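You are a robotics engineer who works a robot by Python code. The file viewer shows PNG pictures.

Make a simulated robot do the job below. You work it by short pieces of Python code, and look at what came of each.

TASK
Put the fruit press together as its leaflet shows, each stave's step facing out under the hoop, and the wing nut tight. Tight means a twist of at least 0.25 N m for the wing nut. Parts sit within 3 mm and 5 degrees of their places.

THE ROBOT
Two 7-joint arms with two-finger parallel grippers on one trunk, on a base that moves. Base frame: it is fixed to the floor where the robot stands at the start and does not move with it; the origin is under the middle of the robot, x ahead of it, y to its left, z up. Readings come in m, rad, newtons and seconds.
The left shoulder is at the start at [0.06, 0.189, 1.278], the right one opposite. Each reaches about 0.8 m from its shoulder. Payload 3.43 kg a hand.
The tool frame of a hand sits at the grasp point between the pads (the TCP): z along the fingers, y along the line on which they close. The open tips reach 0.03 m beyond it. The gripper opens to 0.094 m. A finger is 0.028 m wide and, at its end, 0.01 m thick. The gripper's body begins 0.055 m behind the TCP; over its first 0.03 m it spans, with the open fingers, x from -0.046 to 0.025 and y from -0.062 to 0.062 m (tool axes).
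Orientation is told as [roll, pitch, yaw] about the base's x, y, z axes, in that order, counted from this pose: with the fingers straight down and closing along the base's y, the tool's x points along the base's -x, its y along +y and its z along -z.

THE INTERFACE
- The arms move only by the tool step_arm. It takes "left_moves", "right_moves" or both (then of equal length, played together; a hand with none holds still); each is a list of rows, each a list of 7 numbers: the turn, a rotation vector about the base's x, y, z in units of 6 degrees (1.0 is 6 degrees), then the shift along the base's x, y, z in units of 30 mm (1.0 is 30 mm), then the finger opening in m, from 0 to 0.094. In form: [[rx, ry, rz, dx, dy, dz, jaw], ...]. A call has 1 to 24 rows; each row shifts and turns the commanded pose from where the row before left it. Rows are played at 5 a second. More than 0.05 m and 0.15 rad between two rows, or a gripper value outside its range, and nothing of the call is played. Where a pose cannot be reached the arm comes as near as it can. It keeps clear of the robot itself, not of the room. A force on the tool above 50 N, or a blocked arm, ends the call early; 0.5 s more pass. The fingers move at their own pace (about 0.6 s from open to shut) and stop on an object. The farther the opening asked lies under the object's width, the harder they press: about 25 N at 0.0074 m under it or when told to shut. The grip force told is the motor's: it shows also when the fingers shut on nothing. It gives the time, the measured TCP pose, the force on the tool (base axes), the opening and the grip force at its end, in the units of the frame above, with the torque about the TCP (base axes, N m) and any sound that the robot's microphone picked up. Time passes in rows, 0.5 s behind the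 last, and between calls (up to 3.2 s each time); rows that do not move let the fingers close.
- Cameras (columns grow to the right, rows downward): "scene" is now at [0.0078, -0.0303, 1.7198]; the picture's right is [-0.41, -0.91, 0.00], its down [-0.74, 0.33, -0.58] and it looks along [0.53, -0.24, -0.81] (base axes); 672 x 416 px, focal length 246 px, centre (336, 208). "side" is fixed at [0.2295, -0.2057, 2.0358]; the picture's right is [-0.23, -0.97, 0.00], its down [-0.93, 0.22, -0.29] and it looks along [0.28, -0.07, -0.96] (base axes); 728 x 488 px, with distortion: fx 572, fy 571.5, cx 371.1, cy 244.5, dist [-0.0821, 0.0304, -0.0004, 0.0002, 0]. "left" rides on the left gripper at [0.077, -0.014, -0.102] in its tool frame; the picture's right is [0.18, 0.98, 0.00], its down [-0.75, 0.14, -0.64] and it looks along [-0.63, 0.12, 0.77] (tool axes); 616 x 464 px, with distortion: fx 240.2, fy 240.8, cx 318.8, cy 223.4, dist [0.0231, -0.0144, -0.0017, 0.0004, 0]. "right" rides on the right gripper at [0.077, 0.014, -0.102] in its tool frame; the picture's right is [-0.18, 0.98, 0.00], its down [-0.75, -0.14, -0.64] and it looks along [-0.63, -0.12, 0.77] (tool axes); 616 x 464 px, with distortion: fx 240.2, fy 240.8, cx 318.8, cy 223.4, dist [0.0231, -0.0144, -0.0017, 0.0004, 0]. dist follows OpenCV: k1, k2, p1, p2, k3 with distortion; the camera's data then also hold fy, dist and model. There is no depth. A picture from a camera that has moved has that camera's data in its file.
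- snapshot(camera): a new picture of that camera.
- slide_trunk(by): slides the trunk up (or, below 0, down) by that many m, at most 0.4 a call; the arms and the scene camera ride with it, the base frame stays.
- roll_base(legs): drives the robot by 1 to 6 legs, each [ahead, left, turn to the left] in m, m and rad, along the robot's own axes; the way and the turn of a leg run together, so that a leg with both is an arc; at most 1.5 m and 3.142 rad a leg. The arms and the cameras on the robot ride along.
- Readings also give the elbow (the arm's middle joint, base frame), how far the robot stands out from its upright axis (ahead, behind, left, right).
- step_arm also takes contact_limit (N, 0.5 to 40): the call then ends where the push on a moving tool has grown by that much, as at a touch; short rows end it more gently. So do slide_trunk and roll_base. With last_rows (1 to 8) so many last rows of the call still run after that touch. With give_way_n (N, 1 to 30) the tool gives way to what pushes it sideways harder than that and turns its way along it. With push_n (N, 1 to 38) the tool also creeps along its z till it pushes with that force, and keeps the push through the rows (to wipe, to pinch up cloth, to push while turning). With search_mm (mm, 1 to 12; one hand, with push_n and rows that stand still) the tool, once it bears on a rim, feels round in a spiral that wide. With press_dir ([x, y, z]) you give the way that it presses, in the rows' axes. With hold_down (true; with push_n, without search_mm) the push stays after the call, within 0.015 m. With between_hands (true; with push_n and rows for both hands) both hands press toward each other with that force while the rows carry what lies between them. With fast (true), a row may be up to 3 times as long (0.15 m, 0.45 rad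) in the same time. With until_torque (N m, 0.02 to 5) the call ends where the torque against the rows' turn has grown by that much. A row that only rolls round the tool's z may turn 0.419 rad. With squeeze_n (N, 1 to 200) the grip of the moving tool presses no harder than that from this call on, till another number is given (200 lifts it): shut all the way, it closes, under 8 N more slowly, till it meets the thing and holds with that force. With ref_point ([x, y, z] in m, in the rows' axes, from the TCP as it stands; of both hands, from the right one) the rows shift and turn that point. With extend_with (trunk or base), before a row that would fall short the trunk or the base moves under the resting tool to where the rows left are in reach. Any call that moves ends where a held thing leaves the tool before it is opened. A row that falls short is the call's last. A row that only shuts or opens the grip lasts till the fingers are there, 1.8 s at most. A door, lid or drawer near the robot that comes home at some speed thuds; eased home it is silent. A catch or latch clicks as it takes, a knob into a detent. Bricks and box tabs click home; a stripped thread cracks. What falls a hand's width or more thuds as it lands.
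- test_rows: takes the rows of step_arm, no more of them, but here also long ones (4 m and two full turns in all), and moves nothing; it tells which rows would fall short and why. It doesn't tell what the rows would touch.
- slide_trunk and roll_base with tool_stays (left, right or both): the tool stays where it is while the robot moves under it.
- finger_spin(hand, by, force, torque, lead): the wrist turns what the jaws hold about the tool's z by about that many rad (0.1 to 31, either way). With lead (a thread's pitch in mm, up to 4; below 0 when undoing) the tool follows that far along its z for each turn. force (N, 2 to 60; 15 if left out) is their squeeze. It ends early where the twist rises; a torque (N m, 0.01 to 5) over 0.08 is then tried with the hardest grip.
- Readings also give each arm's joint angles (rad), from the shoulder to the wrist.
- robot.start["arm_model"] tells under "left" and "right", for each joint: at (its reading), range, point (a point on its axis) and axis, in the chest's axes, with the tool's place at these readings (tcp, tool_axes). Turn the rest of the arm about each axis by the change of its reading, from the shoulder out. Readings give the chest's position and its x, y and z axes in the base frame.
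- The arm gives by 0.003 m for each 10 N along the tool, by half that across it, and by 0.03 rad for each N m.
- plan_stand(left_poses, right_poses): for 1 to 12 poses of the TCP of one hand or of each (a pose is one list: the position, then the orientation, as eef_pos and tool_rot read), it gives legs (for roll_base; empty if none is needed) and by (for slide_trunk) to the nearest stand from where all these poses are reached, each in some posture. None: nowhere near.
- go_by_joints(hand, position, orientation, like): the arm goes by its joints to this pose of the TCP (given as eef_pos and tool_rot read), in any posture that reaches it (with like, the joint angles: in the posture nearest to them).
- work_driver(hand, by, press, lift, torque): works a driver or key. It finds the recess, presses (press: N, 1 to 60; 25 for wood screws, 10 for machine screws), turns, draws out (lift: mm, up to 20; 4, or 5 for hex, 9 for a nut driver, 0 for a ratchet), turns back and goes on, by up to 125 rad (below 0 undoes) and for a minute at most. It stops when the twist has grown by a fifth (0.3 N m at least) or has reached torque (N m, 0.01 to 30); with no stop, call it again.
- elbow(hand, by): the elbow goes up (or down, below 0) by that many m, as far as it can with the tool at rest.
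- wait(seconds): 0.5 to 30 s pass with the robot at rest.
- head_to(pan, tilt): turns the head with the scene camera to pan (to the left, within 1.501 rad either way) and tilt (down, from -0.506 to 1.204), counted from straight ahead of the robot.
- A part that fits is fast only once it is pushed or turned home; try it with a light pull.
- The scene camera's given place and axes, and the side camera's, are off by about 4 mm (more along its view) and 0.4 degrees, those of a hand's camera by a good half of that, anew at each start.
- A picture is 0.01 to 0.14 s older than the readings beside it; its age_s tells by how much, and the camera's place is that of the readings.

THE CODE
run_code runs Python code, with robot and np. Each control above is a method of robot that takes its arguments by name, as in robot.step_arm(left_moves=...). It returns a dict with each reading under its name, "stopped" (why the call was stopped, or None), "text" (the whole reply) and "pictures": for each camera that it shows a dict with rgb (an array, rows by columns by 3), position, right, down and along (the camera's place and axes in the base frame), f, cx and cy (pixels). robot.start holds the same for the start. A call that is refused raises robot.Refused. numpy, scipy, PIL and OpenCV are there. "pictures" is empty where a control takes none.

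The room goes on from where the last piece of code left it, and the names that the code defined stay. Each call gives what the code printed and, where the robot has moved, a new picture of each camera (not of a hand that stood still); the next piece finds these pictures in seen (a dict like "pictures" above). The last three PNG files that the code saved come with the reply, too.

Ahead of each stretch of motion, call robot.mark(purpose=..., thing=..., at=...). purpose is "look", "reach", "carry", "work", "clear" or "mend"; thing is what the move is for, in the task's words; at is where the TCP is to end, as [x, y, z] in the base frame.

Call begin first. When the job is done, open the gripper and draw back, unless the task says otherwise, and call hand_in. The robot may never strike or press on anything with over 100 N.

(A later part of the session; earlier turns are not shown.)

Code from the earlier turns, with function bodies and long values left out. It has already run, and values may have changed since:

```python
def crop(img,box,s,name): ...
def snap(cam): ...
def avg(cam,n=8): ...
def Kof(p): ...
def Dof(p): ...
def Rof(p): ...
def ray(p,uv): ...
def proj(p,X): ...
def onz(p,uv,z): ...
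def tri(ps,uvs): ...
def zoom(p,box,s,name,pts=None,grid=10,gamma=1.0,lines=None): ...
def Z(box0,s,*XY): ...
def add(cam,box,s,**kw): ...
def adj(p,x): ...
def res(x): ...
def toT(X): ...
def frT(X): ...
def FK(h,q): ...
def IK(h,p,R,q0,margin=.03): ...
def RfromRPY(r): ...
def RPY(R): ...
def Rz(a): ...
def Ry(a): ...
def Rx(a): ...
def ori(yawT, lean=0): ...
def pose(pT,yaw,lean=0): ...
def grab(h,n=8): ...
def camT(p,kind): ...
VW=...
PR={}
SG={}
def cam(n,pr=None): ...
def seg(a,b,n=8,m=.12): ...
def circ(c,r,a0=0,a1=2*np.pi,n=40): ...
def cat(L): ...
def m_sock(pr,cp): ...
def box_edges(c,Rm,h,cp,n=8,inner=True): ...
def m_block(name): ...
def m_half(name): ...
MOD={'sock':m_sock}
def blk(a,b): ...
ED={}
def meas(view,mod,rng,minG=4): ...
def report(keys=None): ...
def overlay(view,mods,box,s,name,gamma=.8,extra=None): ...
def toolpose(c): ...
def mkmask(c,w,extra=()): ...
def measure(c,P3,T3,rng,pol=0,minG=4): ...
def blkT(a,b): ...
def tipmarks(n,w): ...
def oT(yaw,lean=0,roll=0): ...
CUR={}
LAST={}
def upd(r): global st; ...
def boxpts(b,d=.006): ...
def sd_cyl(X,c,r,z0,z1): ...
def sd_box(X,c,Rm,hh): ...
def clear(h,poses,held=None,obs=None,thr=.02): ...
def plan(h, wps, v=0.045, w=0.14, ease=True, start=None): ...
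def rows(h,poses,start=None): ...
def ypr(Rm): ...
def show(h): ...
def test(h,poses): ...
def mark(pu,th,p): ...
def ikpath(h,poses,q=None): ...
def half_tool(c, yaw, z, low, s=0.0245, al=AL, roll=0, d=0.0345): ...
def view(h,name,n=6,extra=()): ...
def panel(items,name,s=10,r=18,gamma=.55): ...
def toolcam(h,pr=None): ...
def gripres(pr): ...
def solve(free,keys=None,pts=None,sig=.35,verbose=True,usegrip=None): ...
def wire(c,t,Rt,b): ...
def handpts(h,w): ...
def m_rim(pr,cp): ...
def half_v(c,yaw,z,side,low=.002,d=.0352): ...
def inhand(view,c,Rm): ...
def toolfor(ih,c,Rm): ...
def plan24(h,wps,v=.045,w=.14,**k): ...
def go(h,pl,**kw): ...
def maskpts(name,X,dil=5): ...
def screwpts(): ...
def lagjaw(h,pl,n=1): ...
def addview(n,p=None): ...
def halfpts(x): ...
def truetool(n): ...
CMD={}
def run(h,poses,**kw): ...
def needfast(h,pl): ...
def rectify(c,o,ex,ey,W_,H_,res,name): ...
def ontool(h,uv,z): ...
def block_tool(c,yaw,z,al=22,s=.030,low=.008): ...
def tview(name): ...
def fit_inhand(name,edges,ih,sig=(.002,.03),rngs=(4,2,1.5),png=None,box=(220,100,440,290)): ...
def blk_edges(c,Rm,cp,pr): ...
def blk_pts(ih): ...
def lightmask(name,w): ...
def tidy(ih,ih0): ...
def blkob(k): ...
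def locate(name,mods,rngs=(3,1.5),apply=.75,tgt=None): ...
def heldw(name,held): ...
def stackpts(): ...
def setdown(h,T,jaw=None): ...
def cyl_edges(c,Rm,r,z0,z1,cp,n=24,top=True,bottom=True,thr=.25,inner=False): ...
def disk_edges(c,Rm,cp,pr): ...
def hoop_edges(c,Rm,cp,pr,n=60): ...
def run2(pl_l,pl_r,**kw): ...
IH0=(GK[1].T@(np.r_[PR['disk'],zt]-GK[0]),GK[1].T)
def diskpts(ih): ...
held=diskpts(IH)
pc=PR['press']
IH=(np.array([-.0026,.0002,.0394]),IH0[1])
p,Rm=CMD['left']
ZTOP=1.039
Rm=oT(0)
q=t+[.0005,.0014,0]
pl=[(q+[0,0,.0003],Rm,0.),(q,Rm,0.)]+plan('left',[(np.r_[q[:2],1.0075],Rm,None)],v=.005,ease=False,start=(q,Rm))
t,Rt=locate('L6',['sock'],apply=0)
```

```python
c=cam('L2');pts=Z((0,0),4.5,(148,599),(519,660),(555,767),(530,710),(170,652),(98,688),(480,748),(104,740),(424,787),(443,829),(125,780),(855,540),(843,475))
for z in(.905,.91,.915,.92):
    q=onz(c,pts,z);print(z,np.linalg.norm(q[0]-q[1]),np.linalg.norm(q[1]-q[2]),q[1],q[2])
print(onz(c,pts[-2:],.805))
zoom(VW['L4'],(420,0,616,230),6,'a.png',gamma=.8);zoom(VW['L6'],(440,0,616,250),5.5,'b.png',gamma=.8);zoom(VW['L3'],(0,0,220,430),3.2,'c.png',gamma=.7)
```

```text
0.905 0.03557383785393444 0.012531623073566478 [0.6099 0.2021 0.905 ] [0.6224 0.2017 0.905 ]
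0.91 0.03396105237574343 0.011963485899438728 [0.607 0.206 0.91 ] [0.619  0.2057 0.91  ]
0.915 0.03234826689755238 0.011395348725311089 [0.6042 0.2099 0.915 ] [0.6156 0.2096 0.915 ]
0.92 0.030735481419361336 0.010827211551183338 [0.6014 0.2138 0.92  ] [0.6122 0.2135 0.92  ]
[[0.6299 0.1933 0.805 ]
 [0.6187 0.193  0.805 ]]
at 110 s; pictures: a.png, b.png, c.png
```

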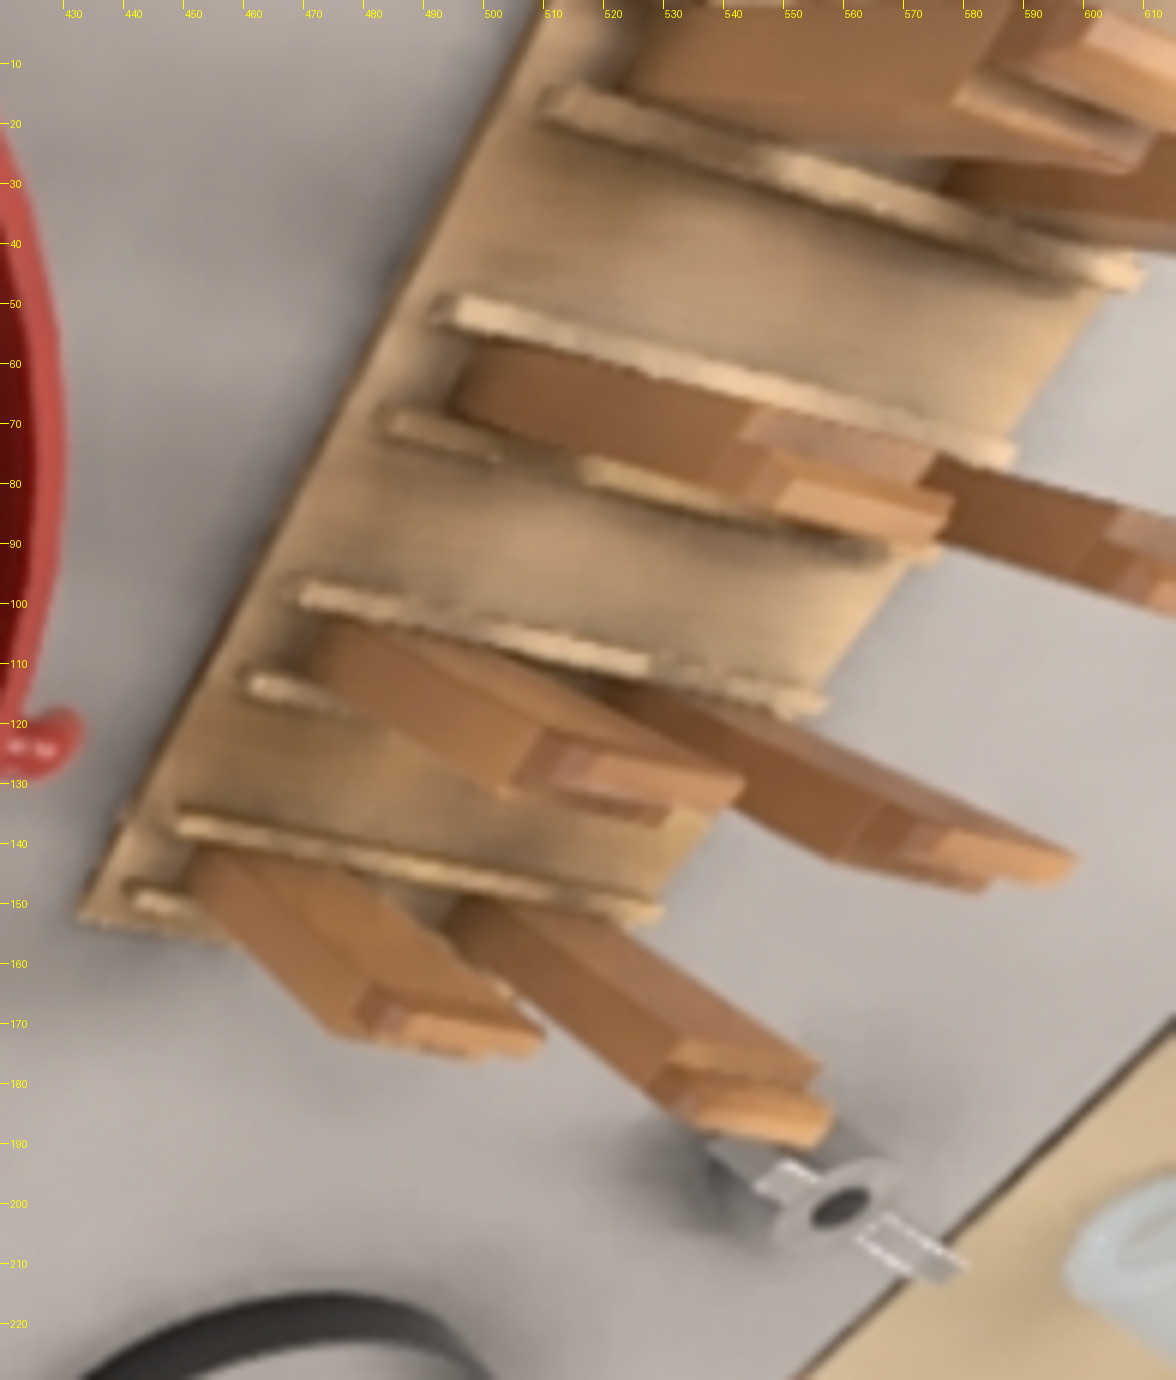

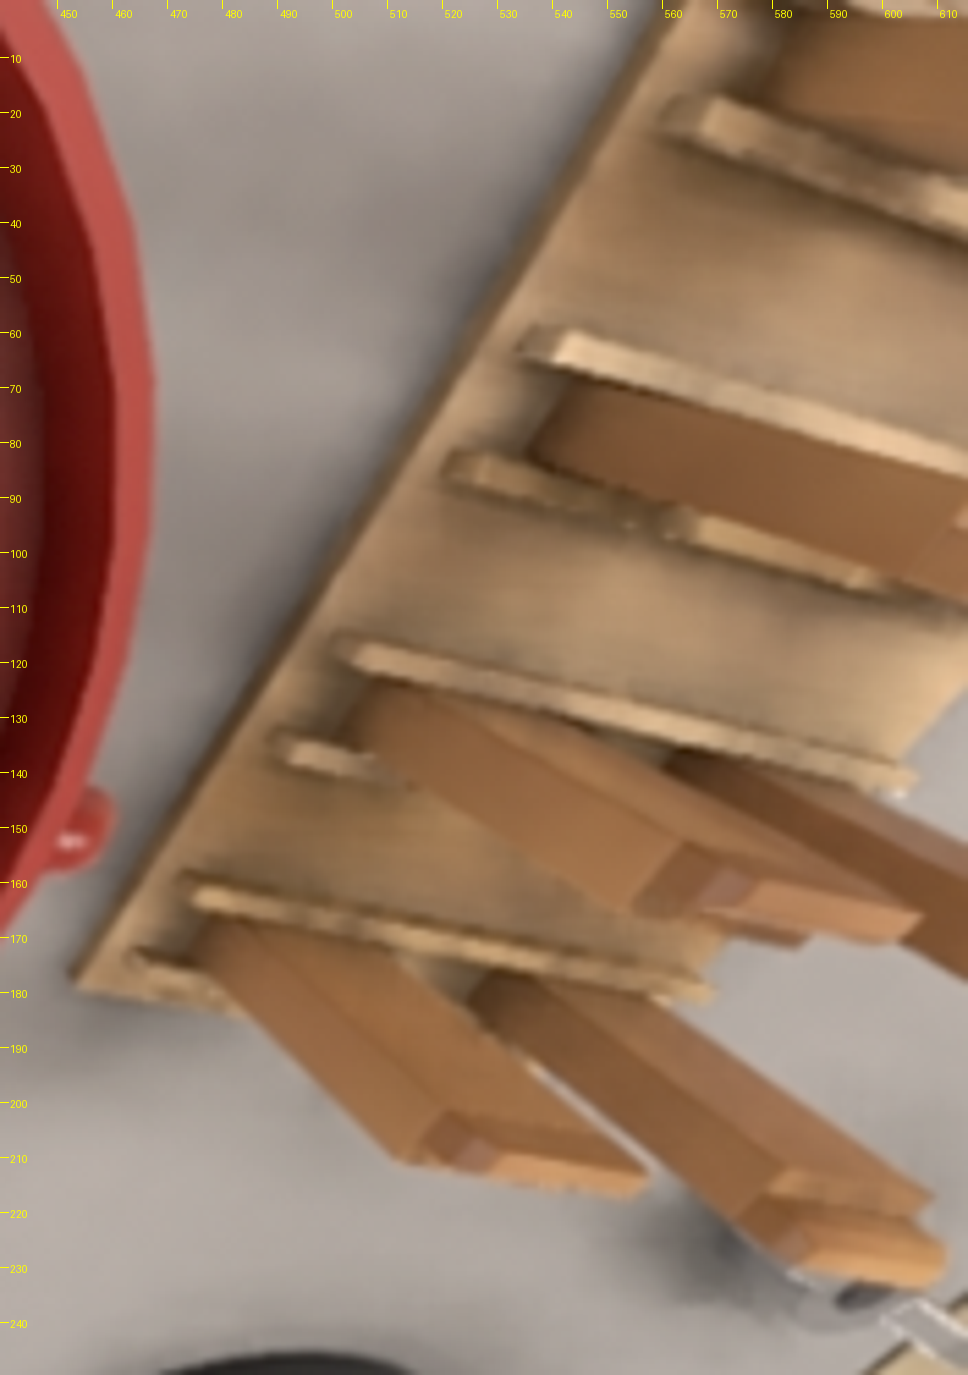

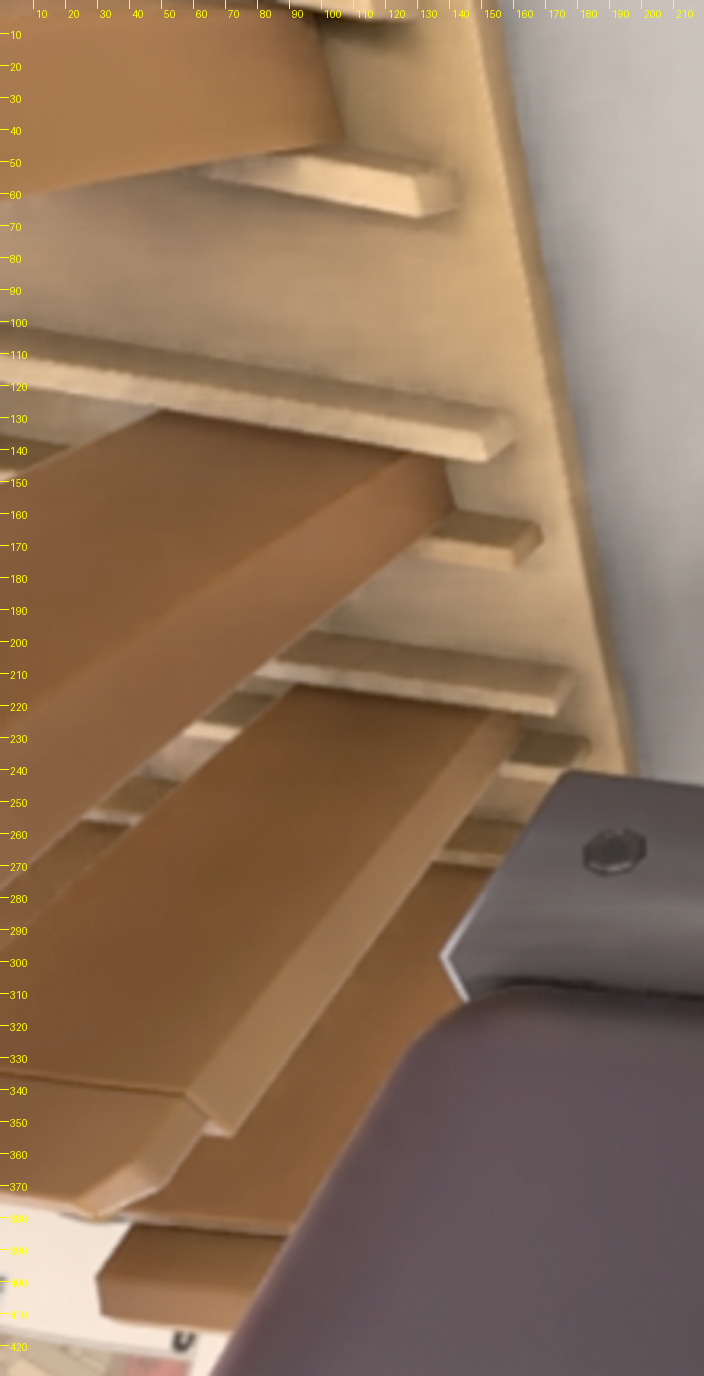

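```python
from scipy.spatial import ConvexHull
PR['sdim']=np.array([.012,.036,.095,.007,.010,.016,.003,.003]);PR['zr']=np.array([.808])
STEP={'L0':1,'R0':0,'L1':0,'R1':0,'L2':1,'R2':1,'L3':1,'R3':0,'L4':0,'R4':0}  # 1: step toward the robot
for k,s in STEP.items():PR['s'+k]=np.array([.616+.055*(2-int(k[1])),.178 if k[0]=='L' else .098,np.pi*s])
def sv(pr,code):
    T_,W_,Hb,tt,Hc,Ht,cx,cy=pr['sdim'];a,b,c_=code;xt=-T_/2+tt
    x={'o':T_/2,'i':-T_/2,'t':xt-(cx if c_=='H' else 0)}[a];y=(1 if b=='+' else -1)*(W_/2-(cy if c_=='H' else 0));z={'0':0,'b':Hb,'c':Hb+Hc,'H':Hb+Ht}[c_]
    return np.array([x,y,z])
def spose(pr,k):
    x=pr['s'+k];return np.array([x[0],x[1],pr['zr'][0]]),Rz(x[2])
def spt(k,code):
    def f(pr):c_,Rm=spose(pr,k);return c_+Rm@sv(pr,code)
    return f
SP=[]
def adds(v,box,s,k,d):
    for code,xy in d.items():SP.append((v,spt(k,code),Z(box,s,xy)[0]))
adds('L2',(0,0),4.5,'L2',{'o+b':(148,599),'o-b':(519,660),'i-b':(555,767),'t-b':(530,710),'t+b':(170,652),'t+c':(98,688),'t-c':(480,748),'i-c':(500,815),'t+H':(104,740),'t-H':(424,787),'i-H':(443,829),'i+H':(125,780),'i-0':(856,541)})
adds('L2',(0,0),4.5,'L1',{'i-b':(365,990),'i+b':(651,1030),'o+b':(671,1103),'i-H':(306,1067),'i+H':(570,1100),'t+H':(583,1122),'t-H':(325,1092)})
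adds('L3',(0,0),3.2,'L1',{'i+b':(188,1091),'o+b':(232,1135),'i+H':(80,1200)});adds('L3',(0,0),3.2,'L2',{'i-0':(455,512)})
adds('L4',(420,0),6,'L1',{'i+H':(1080,860),'o+b':(982,893),'o-b':(832,860)})
for k in STEP:SG['s'+k]=(PR['s'+k].copy(),np.array([.02,.02,.03]))
solve(['sdim','zr','sL1','sL2','v_L3'],[],SP)
EDG=[('o+0','o+b',8),('o-0','o-b',8),('i+0','i+b',8),('i-0','i-b',8),('o+b','o-b',5),('o+b','t+b',1),('o-b','t-b',1),('t+b','t-b',5),('t+H','t-H',5),('i+H','i-H',5),('i+b','i+c',2),('i-b','i-c',2),('t+b','t+c',2),('t-b','t-c',2),('i+H','t+H',1),('i-H','t-H',1),('i+c','i+H',1),('i-c','i-H',1),('t+c','t+H',1),('t-c','t-H',1)]
BOT=[('o+0','o-0',5),('i+0','i-0',5),('o+0','i+0',2),('o-0','i-0',2)]
def shulls(pr,c_,Rm):
    a=np.array([sv(pr,x+y+z) for x in'oi' for y in'+-' for z in'0b']);b=np.array([sv(pr,x+y+z) for x in'ti' for y in'+-' for z in'bcH'])
    return [ConvexHull(v@Rm.T+c_).equations for v in(a,b)]
def blocked(X,cp,hulls,eps=.0002):
    out=np.zeros(len(X),bool);D=cp-X
    for eq in hulls:
        num=-(X@eq[:,:3].T+eq[:,3]+eps);den=D@eq[:,:3].T
        with np.errstate(divide='ignore',invalid='ignore'):tt=num/den
        lo=np.where(den<0,tt,0).max(1).clip(0);hi=np.where(den>0,tt,1).min(1).clip(None,1);out|=lo<hi
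    return out
def stave_edges(c_,Rm,cp,pr,others=None,edges=EDG,zmin=.016):
    L=[seg(sv(pr,a),sv(pr,b),n,.15 if n>2 else(.3 if n==2 else .5)) for a,b,n in edges];P_,T_=cat(L);z=P_[:,2]
    P_=P_@Rm.T+c_;T_=T_@Rm.T;vis=np.ones(len(P_),bool)
    if others is not None:vis=~blocked(P_,cp,shulls(pr,c_,Rm)+others)&(z>=zmin)
    return P_,T_,0*P_,vis
RACK=list(STEP);VIS=[False];PRES={}
def m_stave(k):
    def f(pr,cp):
        oth=None
        if VIS[0]:oth=[h_ for j in VIS[0] if j!=k for h_ in shulls(PR,*spose(PR,j))]
        return stave_edges(*spose(pr,k),cp,pr,oth)
    return f
for k in STEP:MOD['s'+k]=m_stave(k)
VIS[0]=RACK
overlay('L2',['s'+k for k in RACK],(0,0,240,310),4,'a.png');overlay('L1',['s'+k for k in RACK],(265,0,385,195),7,'b.png');overlay('S',['s'+k for k in RACK],(215,170,320,320),9,'c.png')
VIS[0]=False
```

```text
sdim [0.0136 0.0373 0.0866 0.0078 0.0094 0.0141 0.0029 0.0029] +- [0.0002 0.0002 0.0006 0.0002 0.0002 0.0002 0.0002 0.0001]
zr [0.8117] +- [0.0007]
sL1 [ 0.6759  0.1775 -0.0114] +- [0.0002 0.0002 0.0088]
sL2 [0.6206 0.1775 3.1386] +- [0.0002 0.0002 0.0048]
at 110 s; pictures: a.png, b.png, c.png
```

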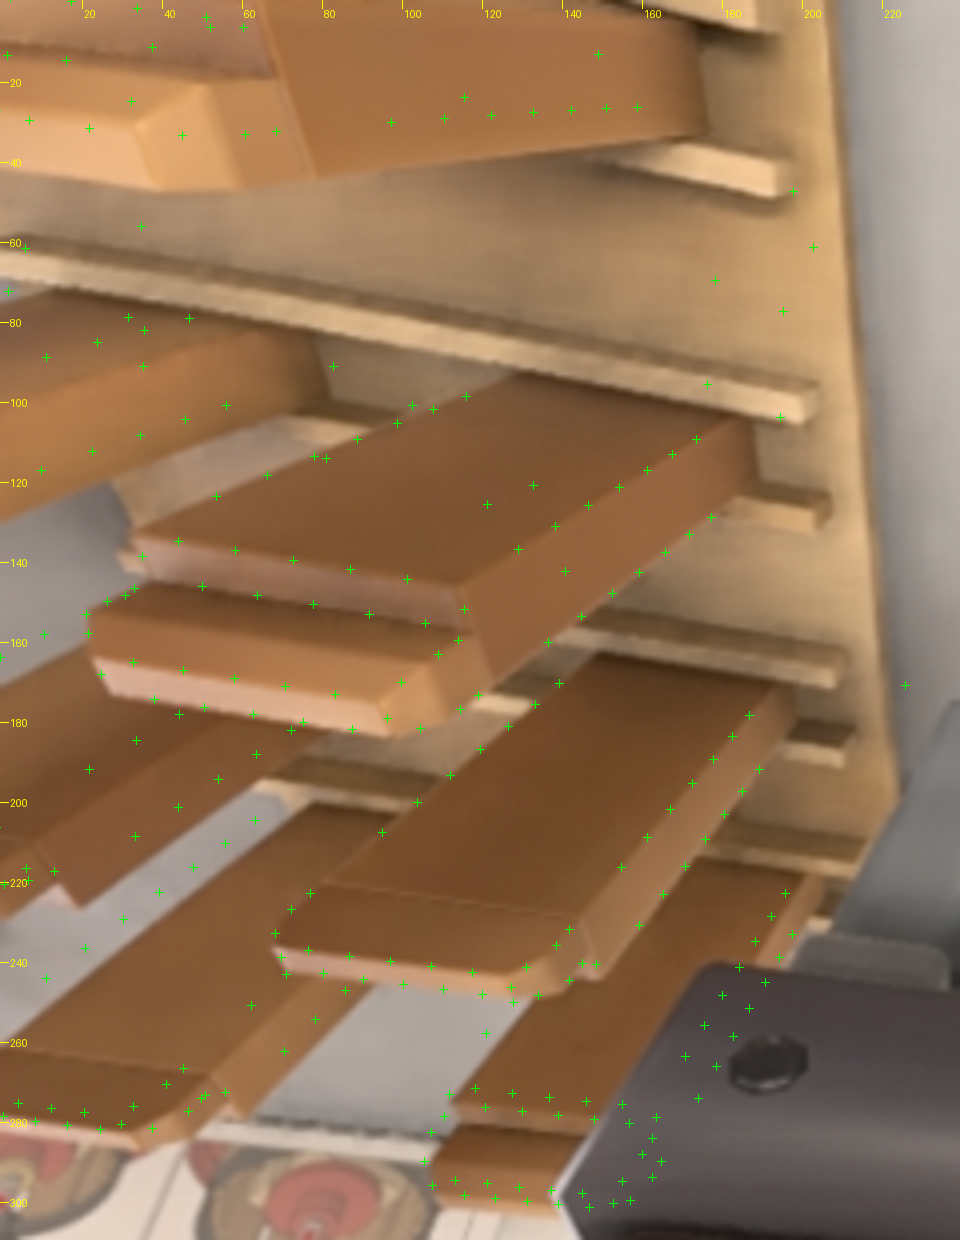

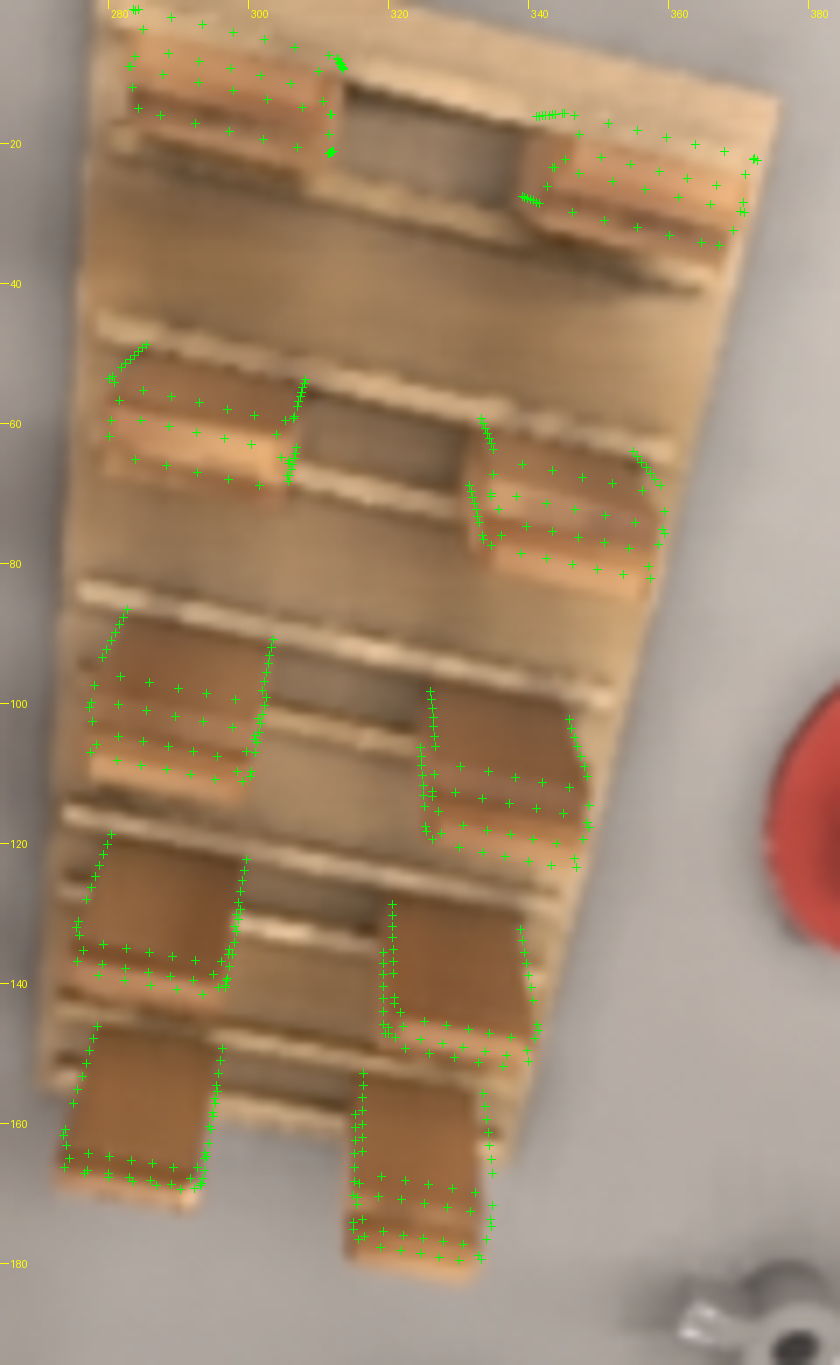

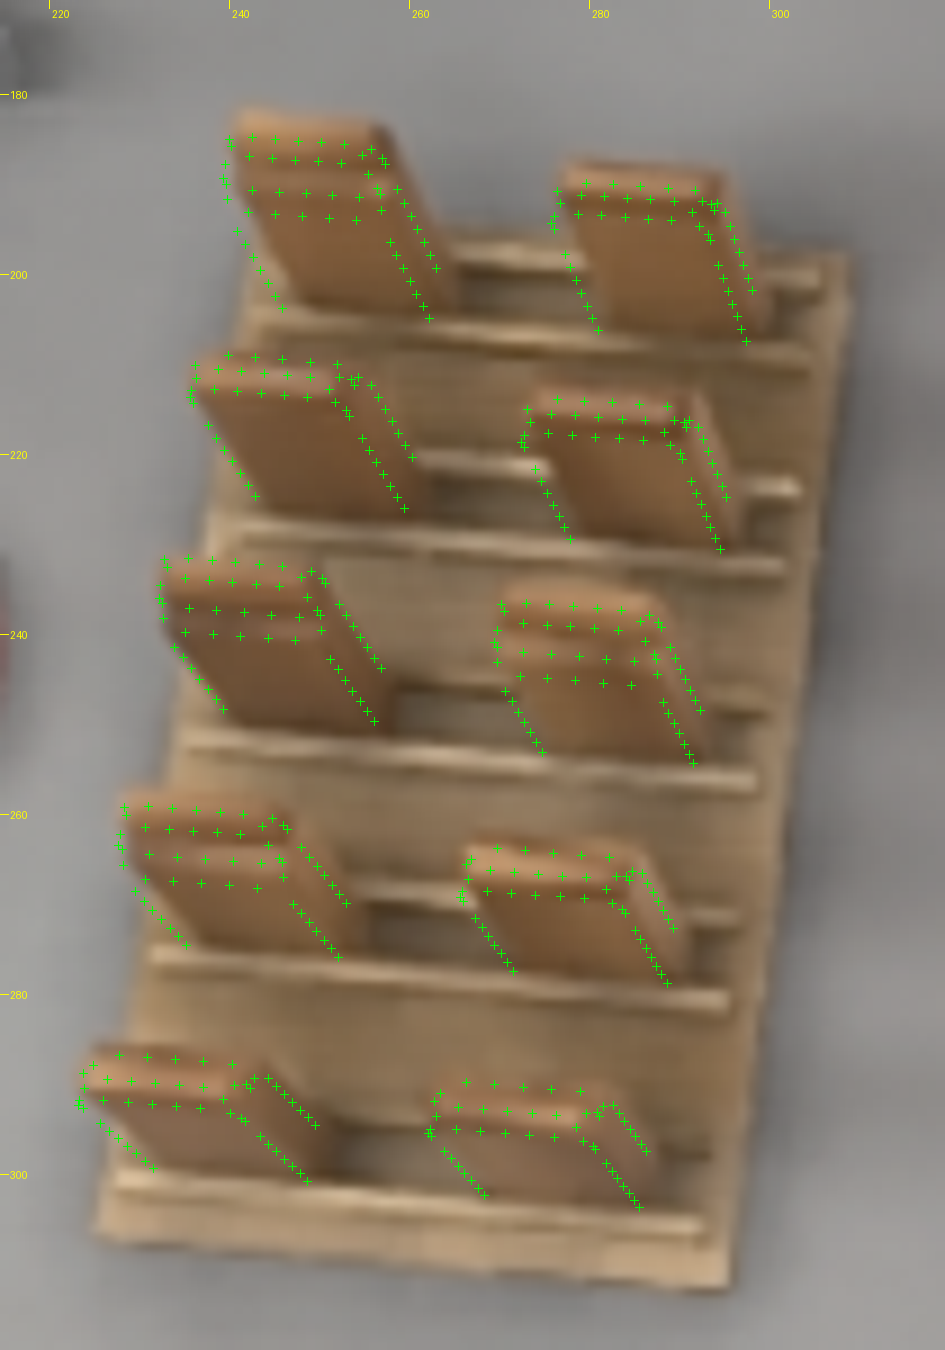

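```python
for k,s in STEP.items():
    PR['s'+k]=np.array([.6206+.055*(2-int(k[1])),.1775 if k[0]=='L' else .0975,np.pi*s]);SG['s'+k]=(PR['s'+k].copy(),np.array([.002,.002,.01]))
for n in('L4','L5','L6'):lightmask(n,.035);maskpts(n,heldw(n,held),7)
K=[(v,'s'+k) for v in('S','L1','L2','L3','L4','L6','R21','R22') for k in RACK]
def meas_st(K,rng,present):
    VIS[0]=present
    for v,m in K:meas(v,m,rng,3)
    VIS[0]=False
for rng in(2,1.2):
    meas_st(K,rng,RACK);K_=[k for k in K if len(ED[k][0])>4]
    solve(['sdim','zr','v_L2','v_L3','v_R21','v_R22']+['s'+k for k in RACK],K_+[('L2','disk')],SP,verbose=rng<2)
for v in('S','L1','L2','L3','L4','L6','R21','R22'):report([k for k in K_ if k[0]==v])
VIS[0]=RACK;overlay('L2',['s'+k for k in RACK],(0,0,240,310),4,'a.png');overlay('L4',['s'+k for k in RACK],(420,0,616,230),5,'b.png');VIS[0]=False
```

```text
code12:21: RuntimeWarning: invalid value encountered in cast
  if 'mask' in c: ok&=~c['mask'][np.clip(uv[:,1].round().astype(int),0,H-1),np.clip(uv[:,0].round().astype(int),0,Wd-1)]
sdim [0.0139 0.0374 0.0871 0.008  0.0092 0.0142 0.0031 0.0029] +- [0.     0.0001 0.0004 0.     0.0002 0.0001 0.0001 0.0001]
zr [0.8119] +- [0.0004]
sL0 [0.7316 0.1765 3.131 ] +- [0.0001 0.0001 0.0039]
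sR0 [ 0.7314  0.0966 -0.0026] +- [0.0001 0.0001 0.0029]
sL1 [ 0.6759  0.177  -0.0043] +- [0.0001 0.0001 0.0026]
sR1 [ 0.6755  0.097  -0.01  ] +- [0.0001 0.0001 0.0028]
sL2 [0.6202 0.1771 3.1351] +- [0.0001 0.0001 0.0022]
sR2 [0.6198 0.0971 3.1351] +- [0.     0.0001 0.0029]
sL3 [0.5644 0.1771 3.1396] +- [0.0001 0.0001 0.0026]
sR3 [0.5645 0.0974 0.0015] +- [0.0001 0.0001 0.0038]
sL4 [ 0.5089  0.1778 -0.0097] +- [0.0001 0.0002 0.0049]
sR4 [0.5103 0.0981 0.0248] +- [0.0001 0.0002 0.0053]
S sL0 50 0.12 | S sR0 43 0.22 | S sL1 41 0.31 | S sR1 47 0.31 | S sL2 46 0.17 | S sR2 46 0.20 | S sL3 50 0.19 | S sR3 46 0.17 | S sL4 44 0.15 | S sR4 38 0.42 | 
L1 sL0 53 0.22 | L1 sR0 43 0.16 | L1 sL1 39 0.44 | L1 sR1 44 0.29 | L1 sL2 49 0.22 | L1 sR2 52 0.29 | L1 sL3 49 0.26 | L1 sR3 40 0.17 | L1 sL4 49 0.18 | L1 sR4 35 0.58 | 
L2 sL0 12 0.11 | L2 sR0 27 0.11 | L2 sL1 42 0.17 | L2 sR1 16 0.12 | L2 sL2 52 0.20 | L2 sR2 9 0.19 | L2 sL3 24 0.26 | L2 sR3 6 0.46 | 
L3 sL1 18 0.22 | L3 sL2 15 0.40 | L3 sR2 5 0.52 | L3 sL3 10 0.31 | 
L4 sL0 49 0.11 | L4 sR0 44 0.27 | L4 sL1 39 0.13 | L4 sR1 41 0.32 | L4 sL2 17 0.17 | L4 sR2 46 0.15 | L4 sR3 24 0.35 | 
L6 sL0 51 0.15 | L6 sR0 46 0.36 | L6 sL1 9 0.06 | L6 sR1 44 0.17 | L6 sR2 15 0.35 | L6 sL4 8 0.46 | L6 sR4 11 0.47 | 
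R21 sR0 38 0.35 | R21 sR1 12 0.24 | R21 sL2 7 0.40 | 
R22 sR0 22 0.22 | R22 sR1 5 0.20 | R22 sR2 5 0.80 |
at 110 s; pictures: a.png, b.png
```

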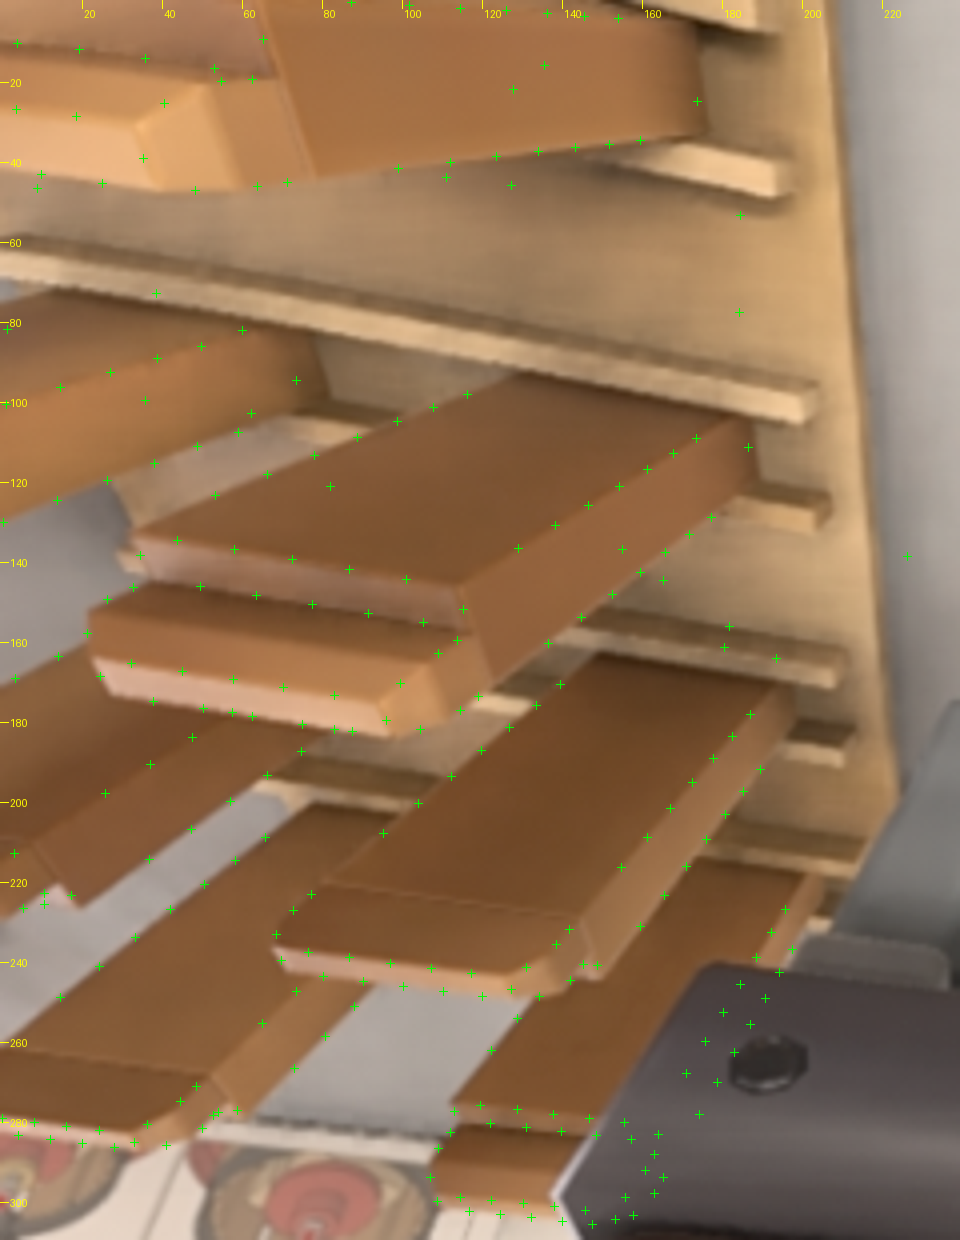

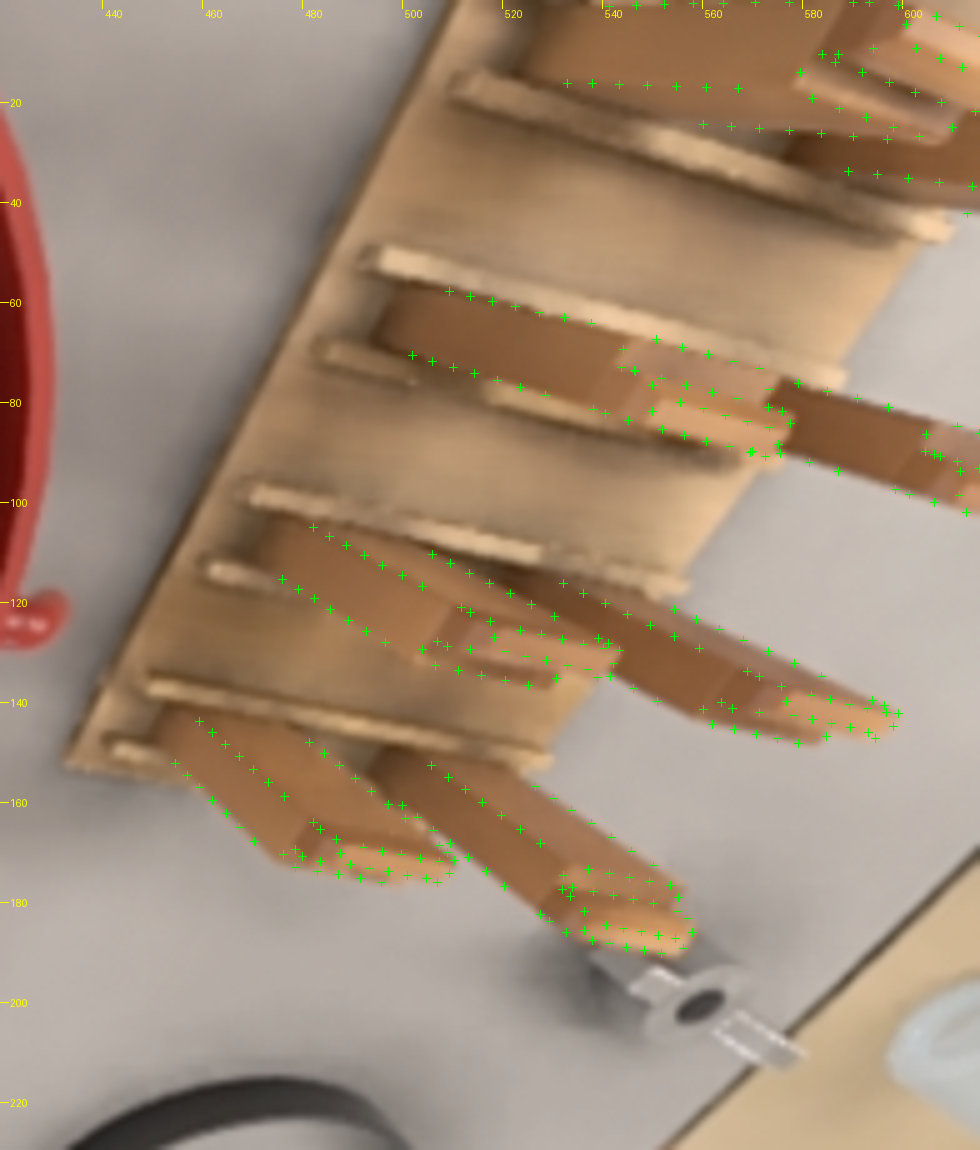

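```python
def sockframe(ang):
    a=np.radians(ang)+pc[3];return np.r_[pc[:2],0]+Rz(a)@[(pc[4]+pc[5])/2,0,0],Rz(a)
def socklines(c,angs,depths,wall=.003):
    L=[]
    for a in angs:
        o,Rm=sockframe(a);hx=(pc[5]-pc[4])/2+wall;hy=pc[6]+wall
        for d in depths:L.append(proj(c,np.array([[hx,-hy,0],[hx,hy,0]])@Rm.T+o+[0,0,pc[2]-d]))
    return L
zoom(VW['R21'],(150,20,400,170),5.5,'a.png',gamma=.6,lines=socklines(cam('R21'),[162,198,234],[0,.01,.02,.03]))
zoom(VW['R35'],(260,140,410,280),9,'b.png',gamma=.6,lines=socklines(cam('R35'),[-90,-126],[0,.02]))
zoom(VW['R13'],(60,0,320,130),5.5,'c.png',gamma=.6)
```

```text
at 110 s; pictures: a.png, b.png, c.png
```

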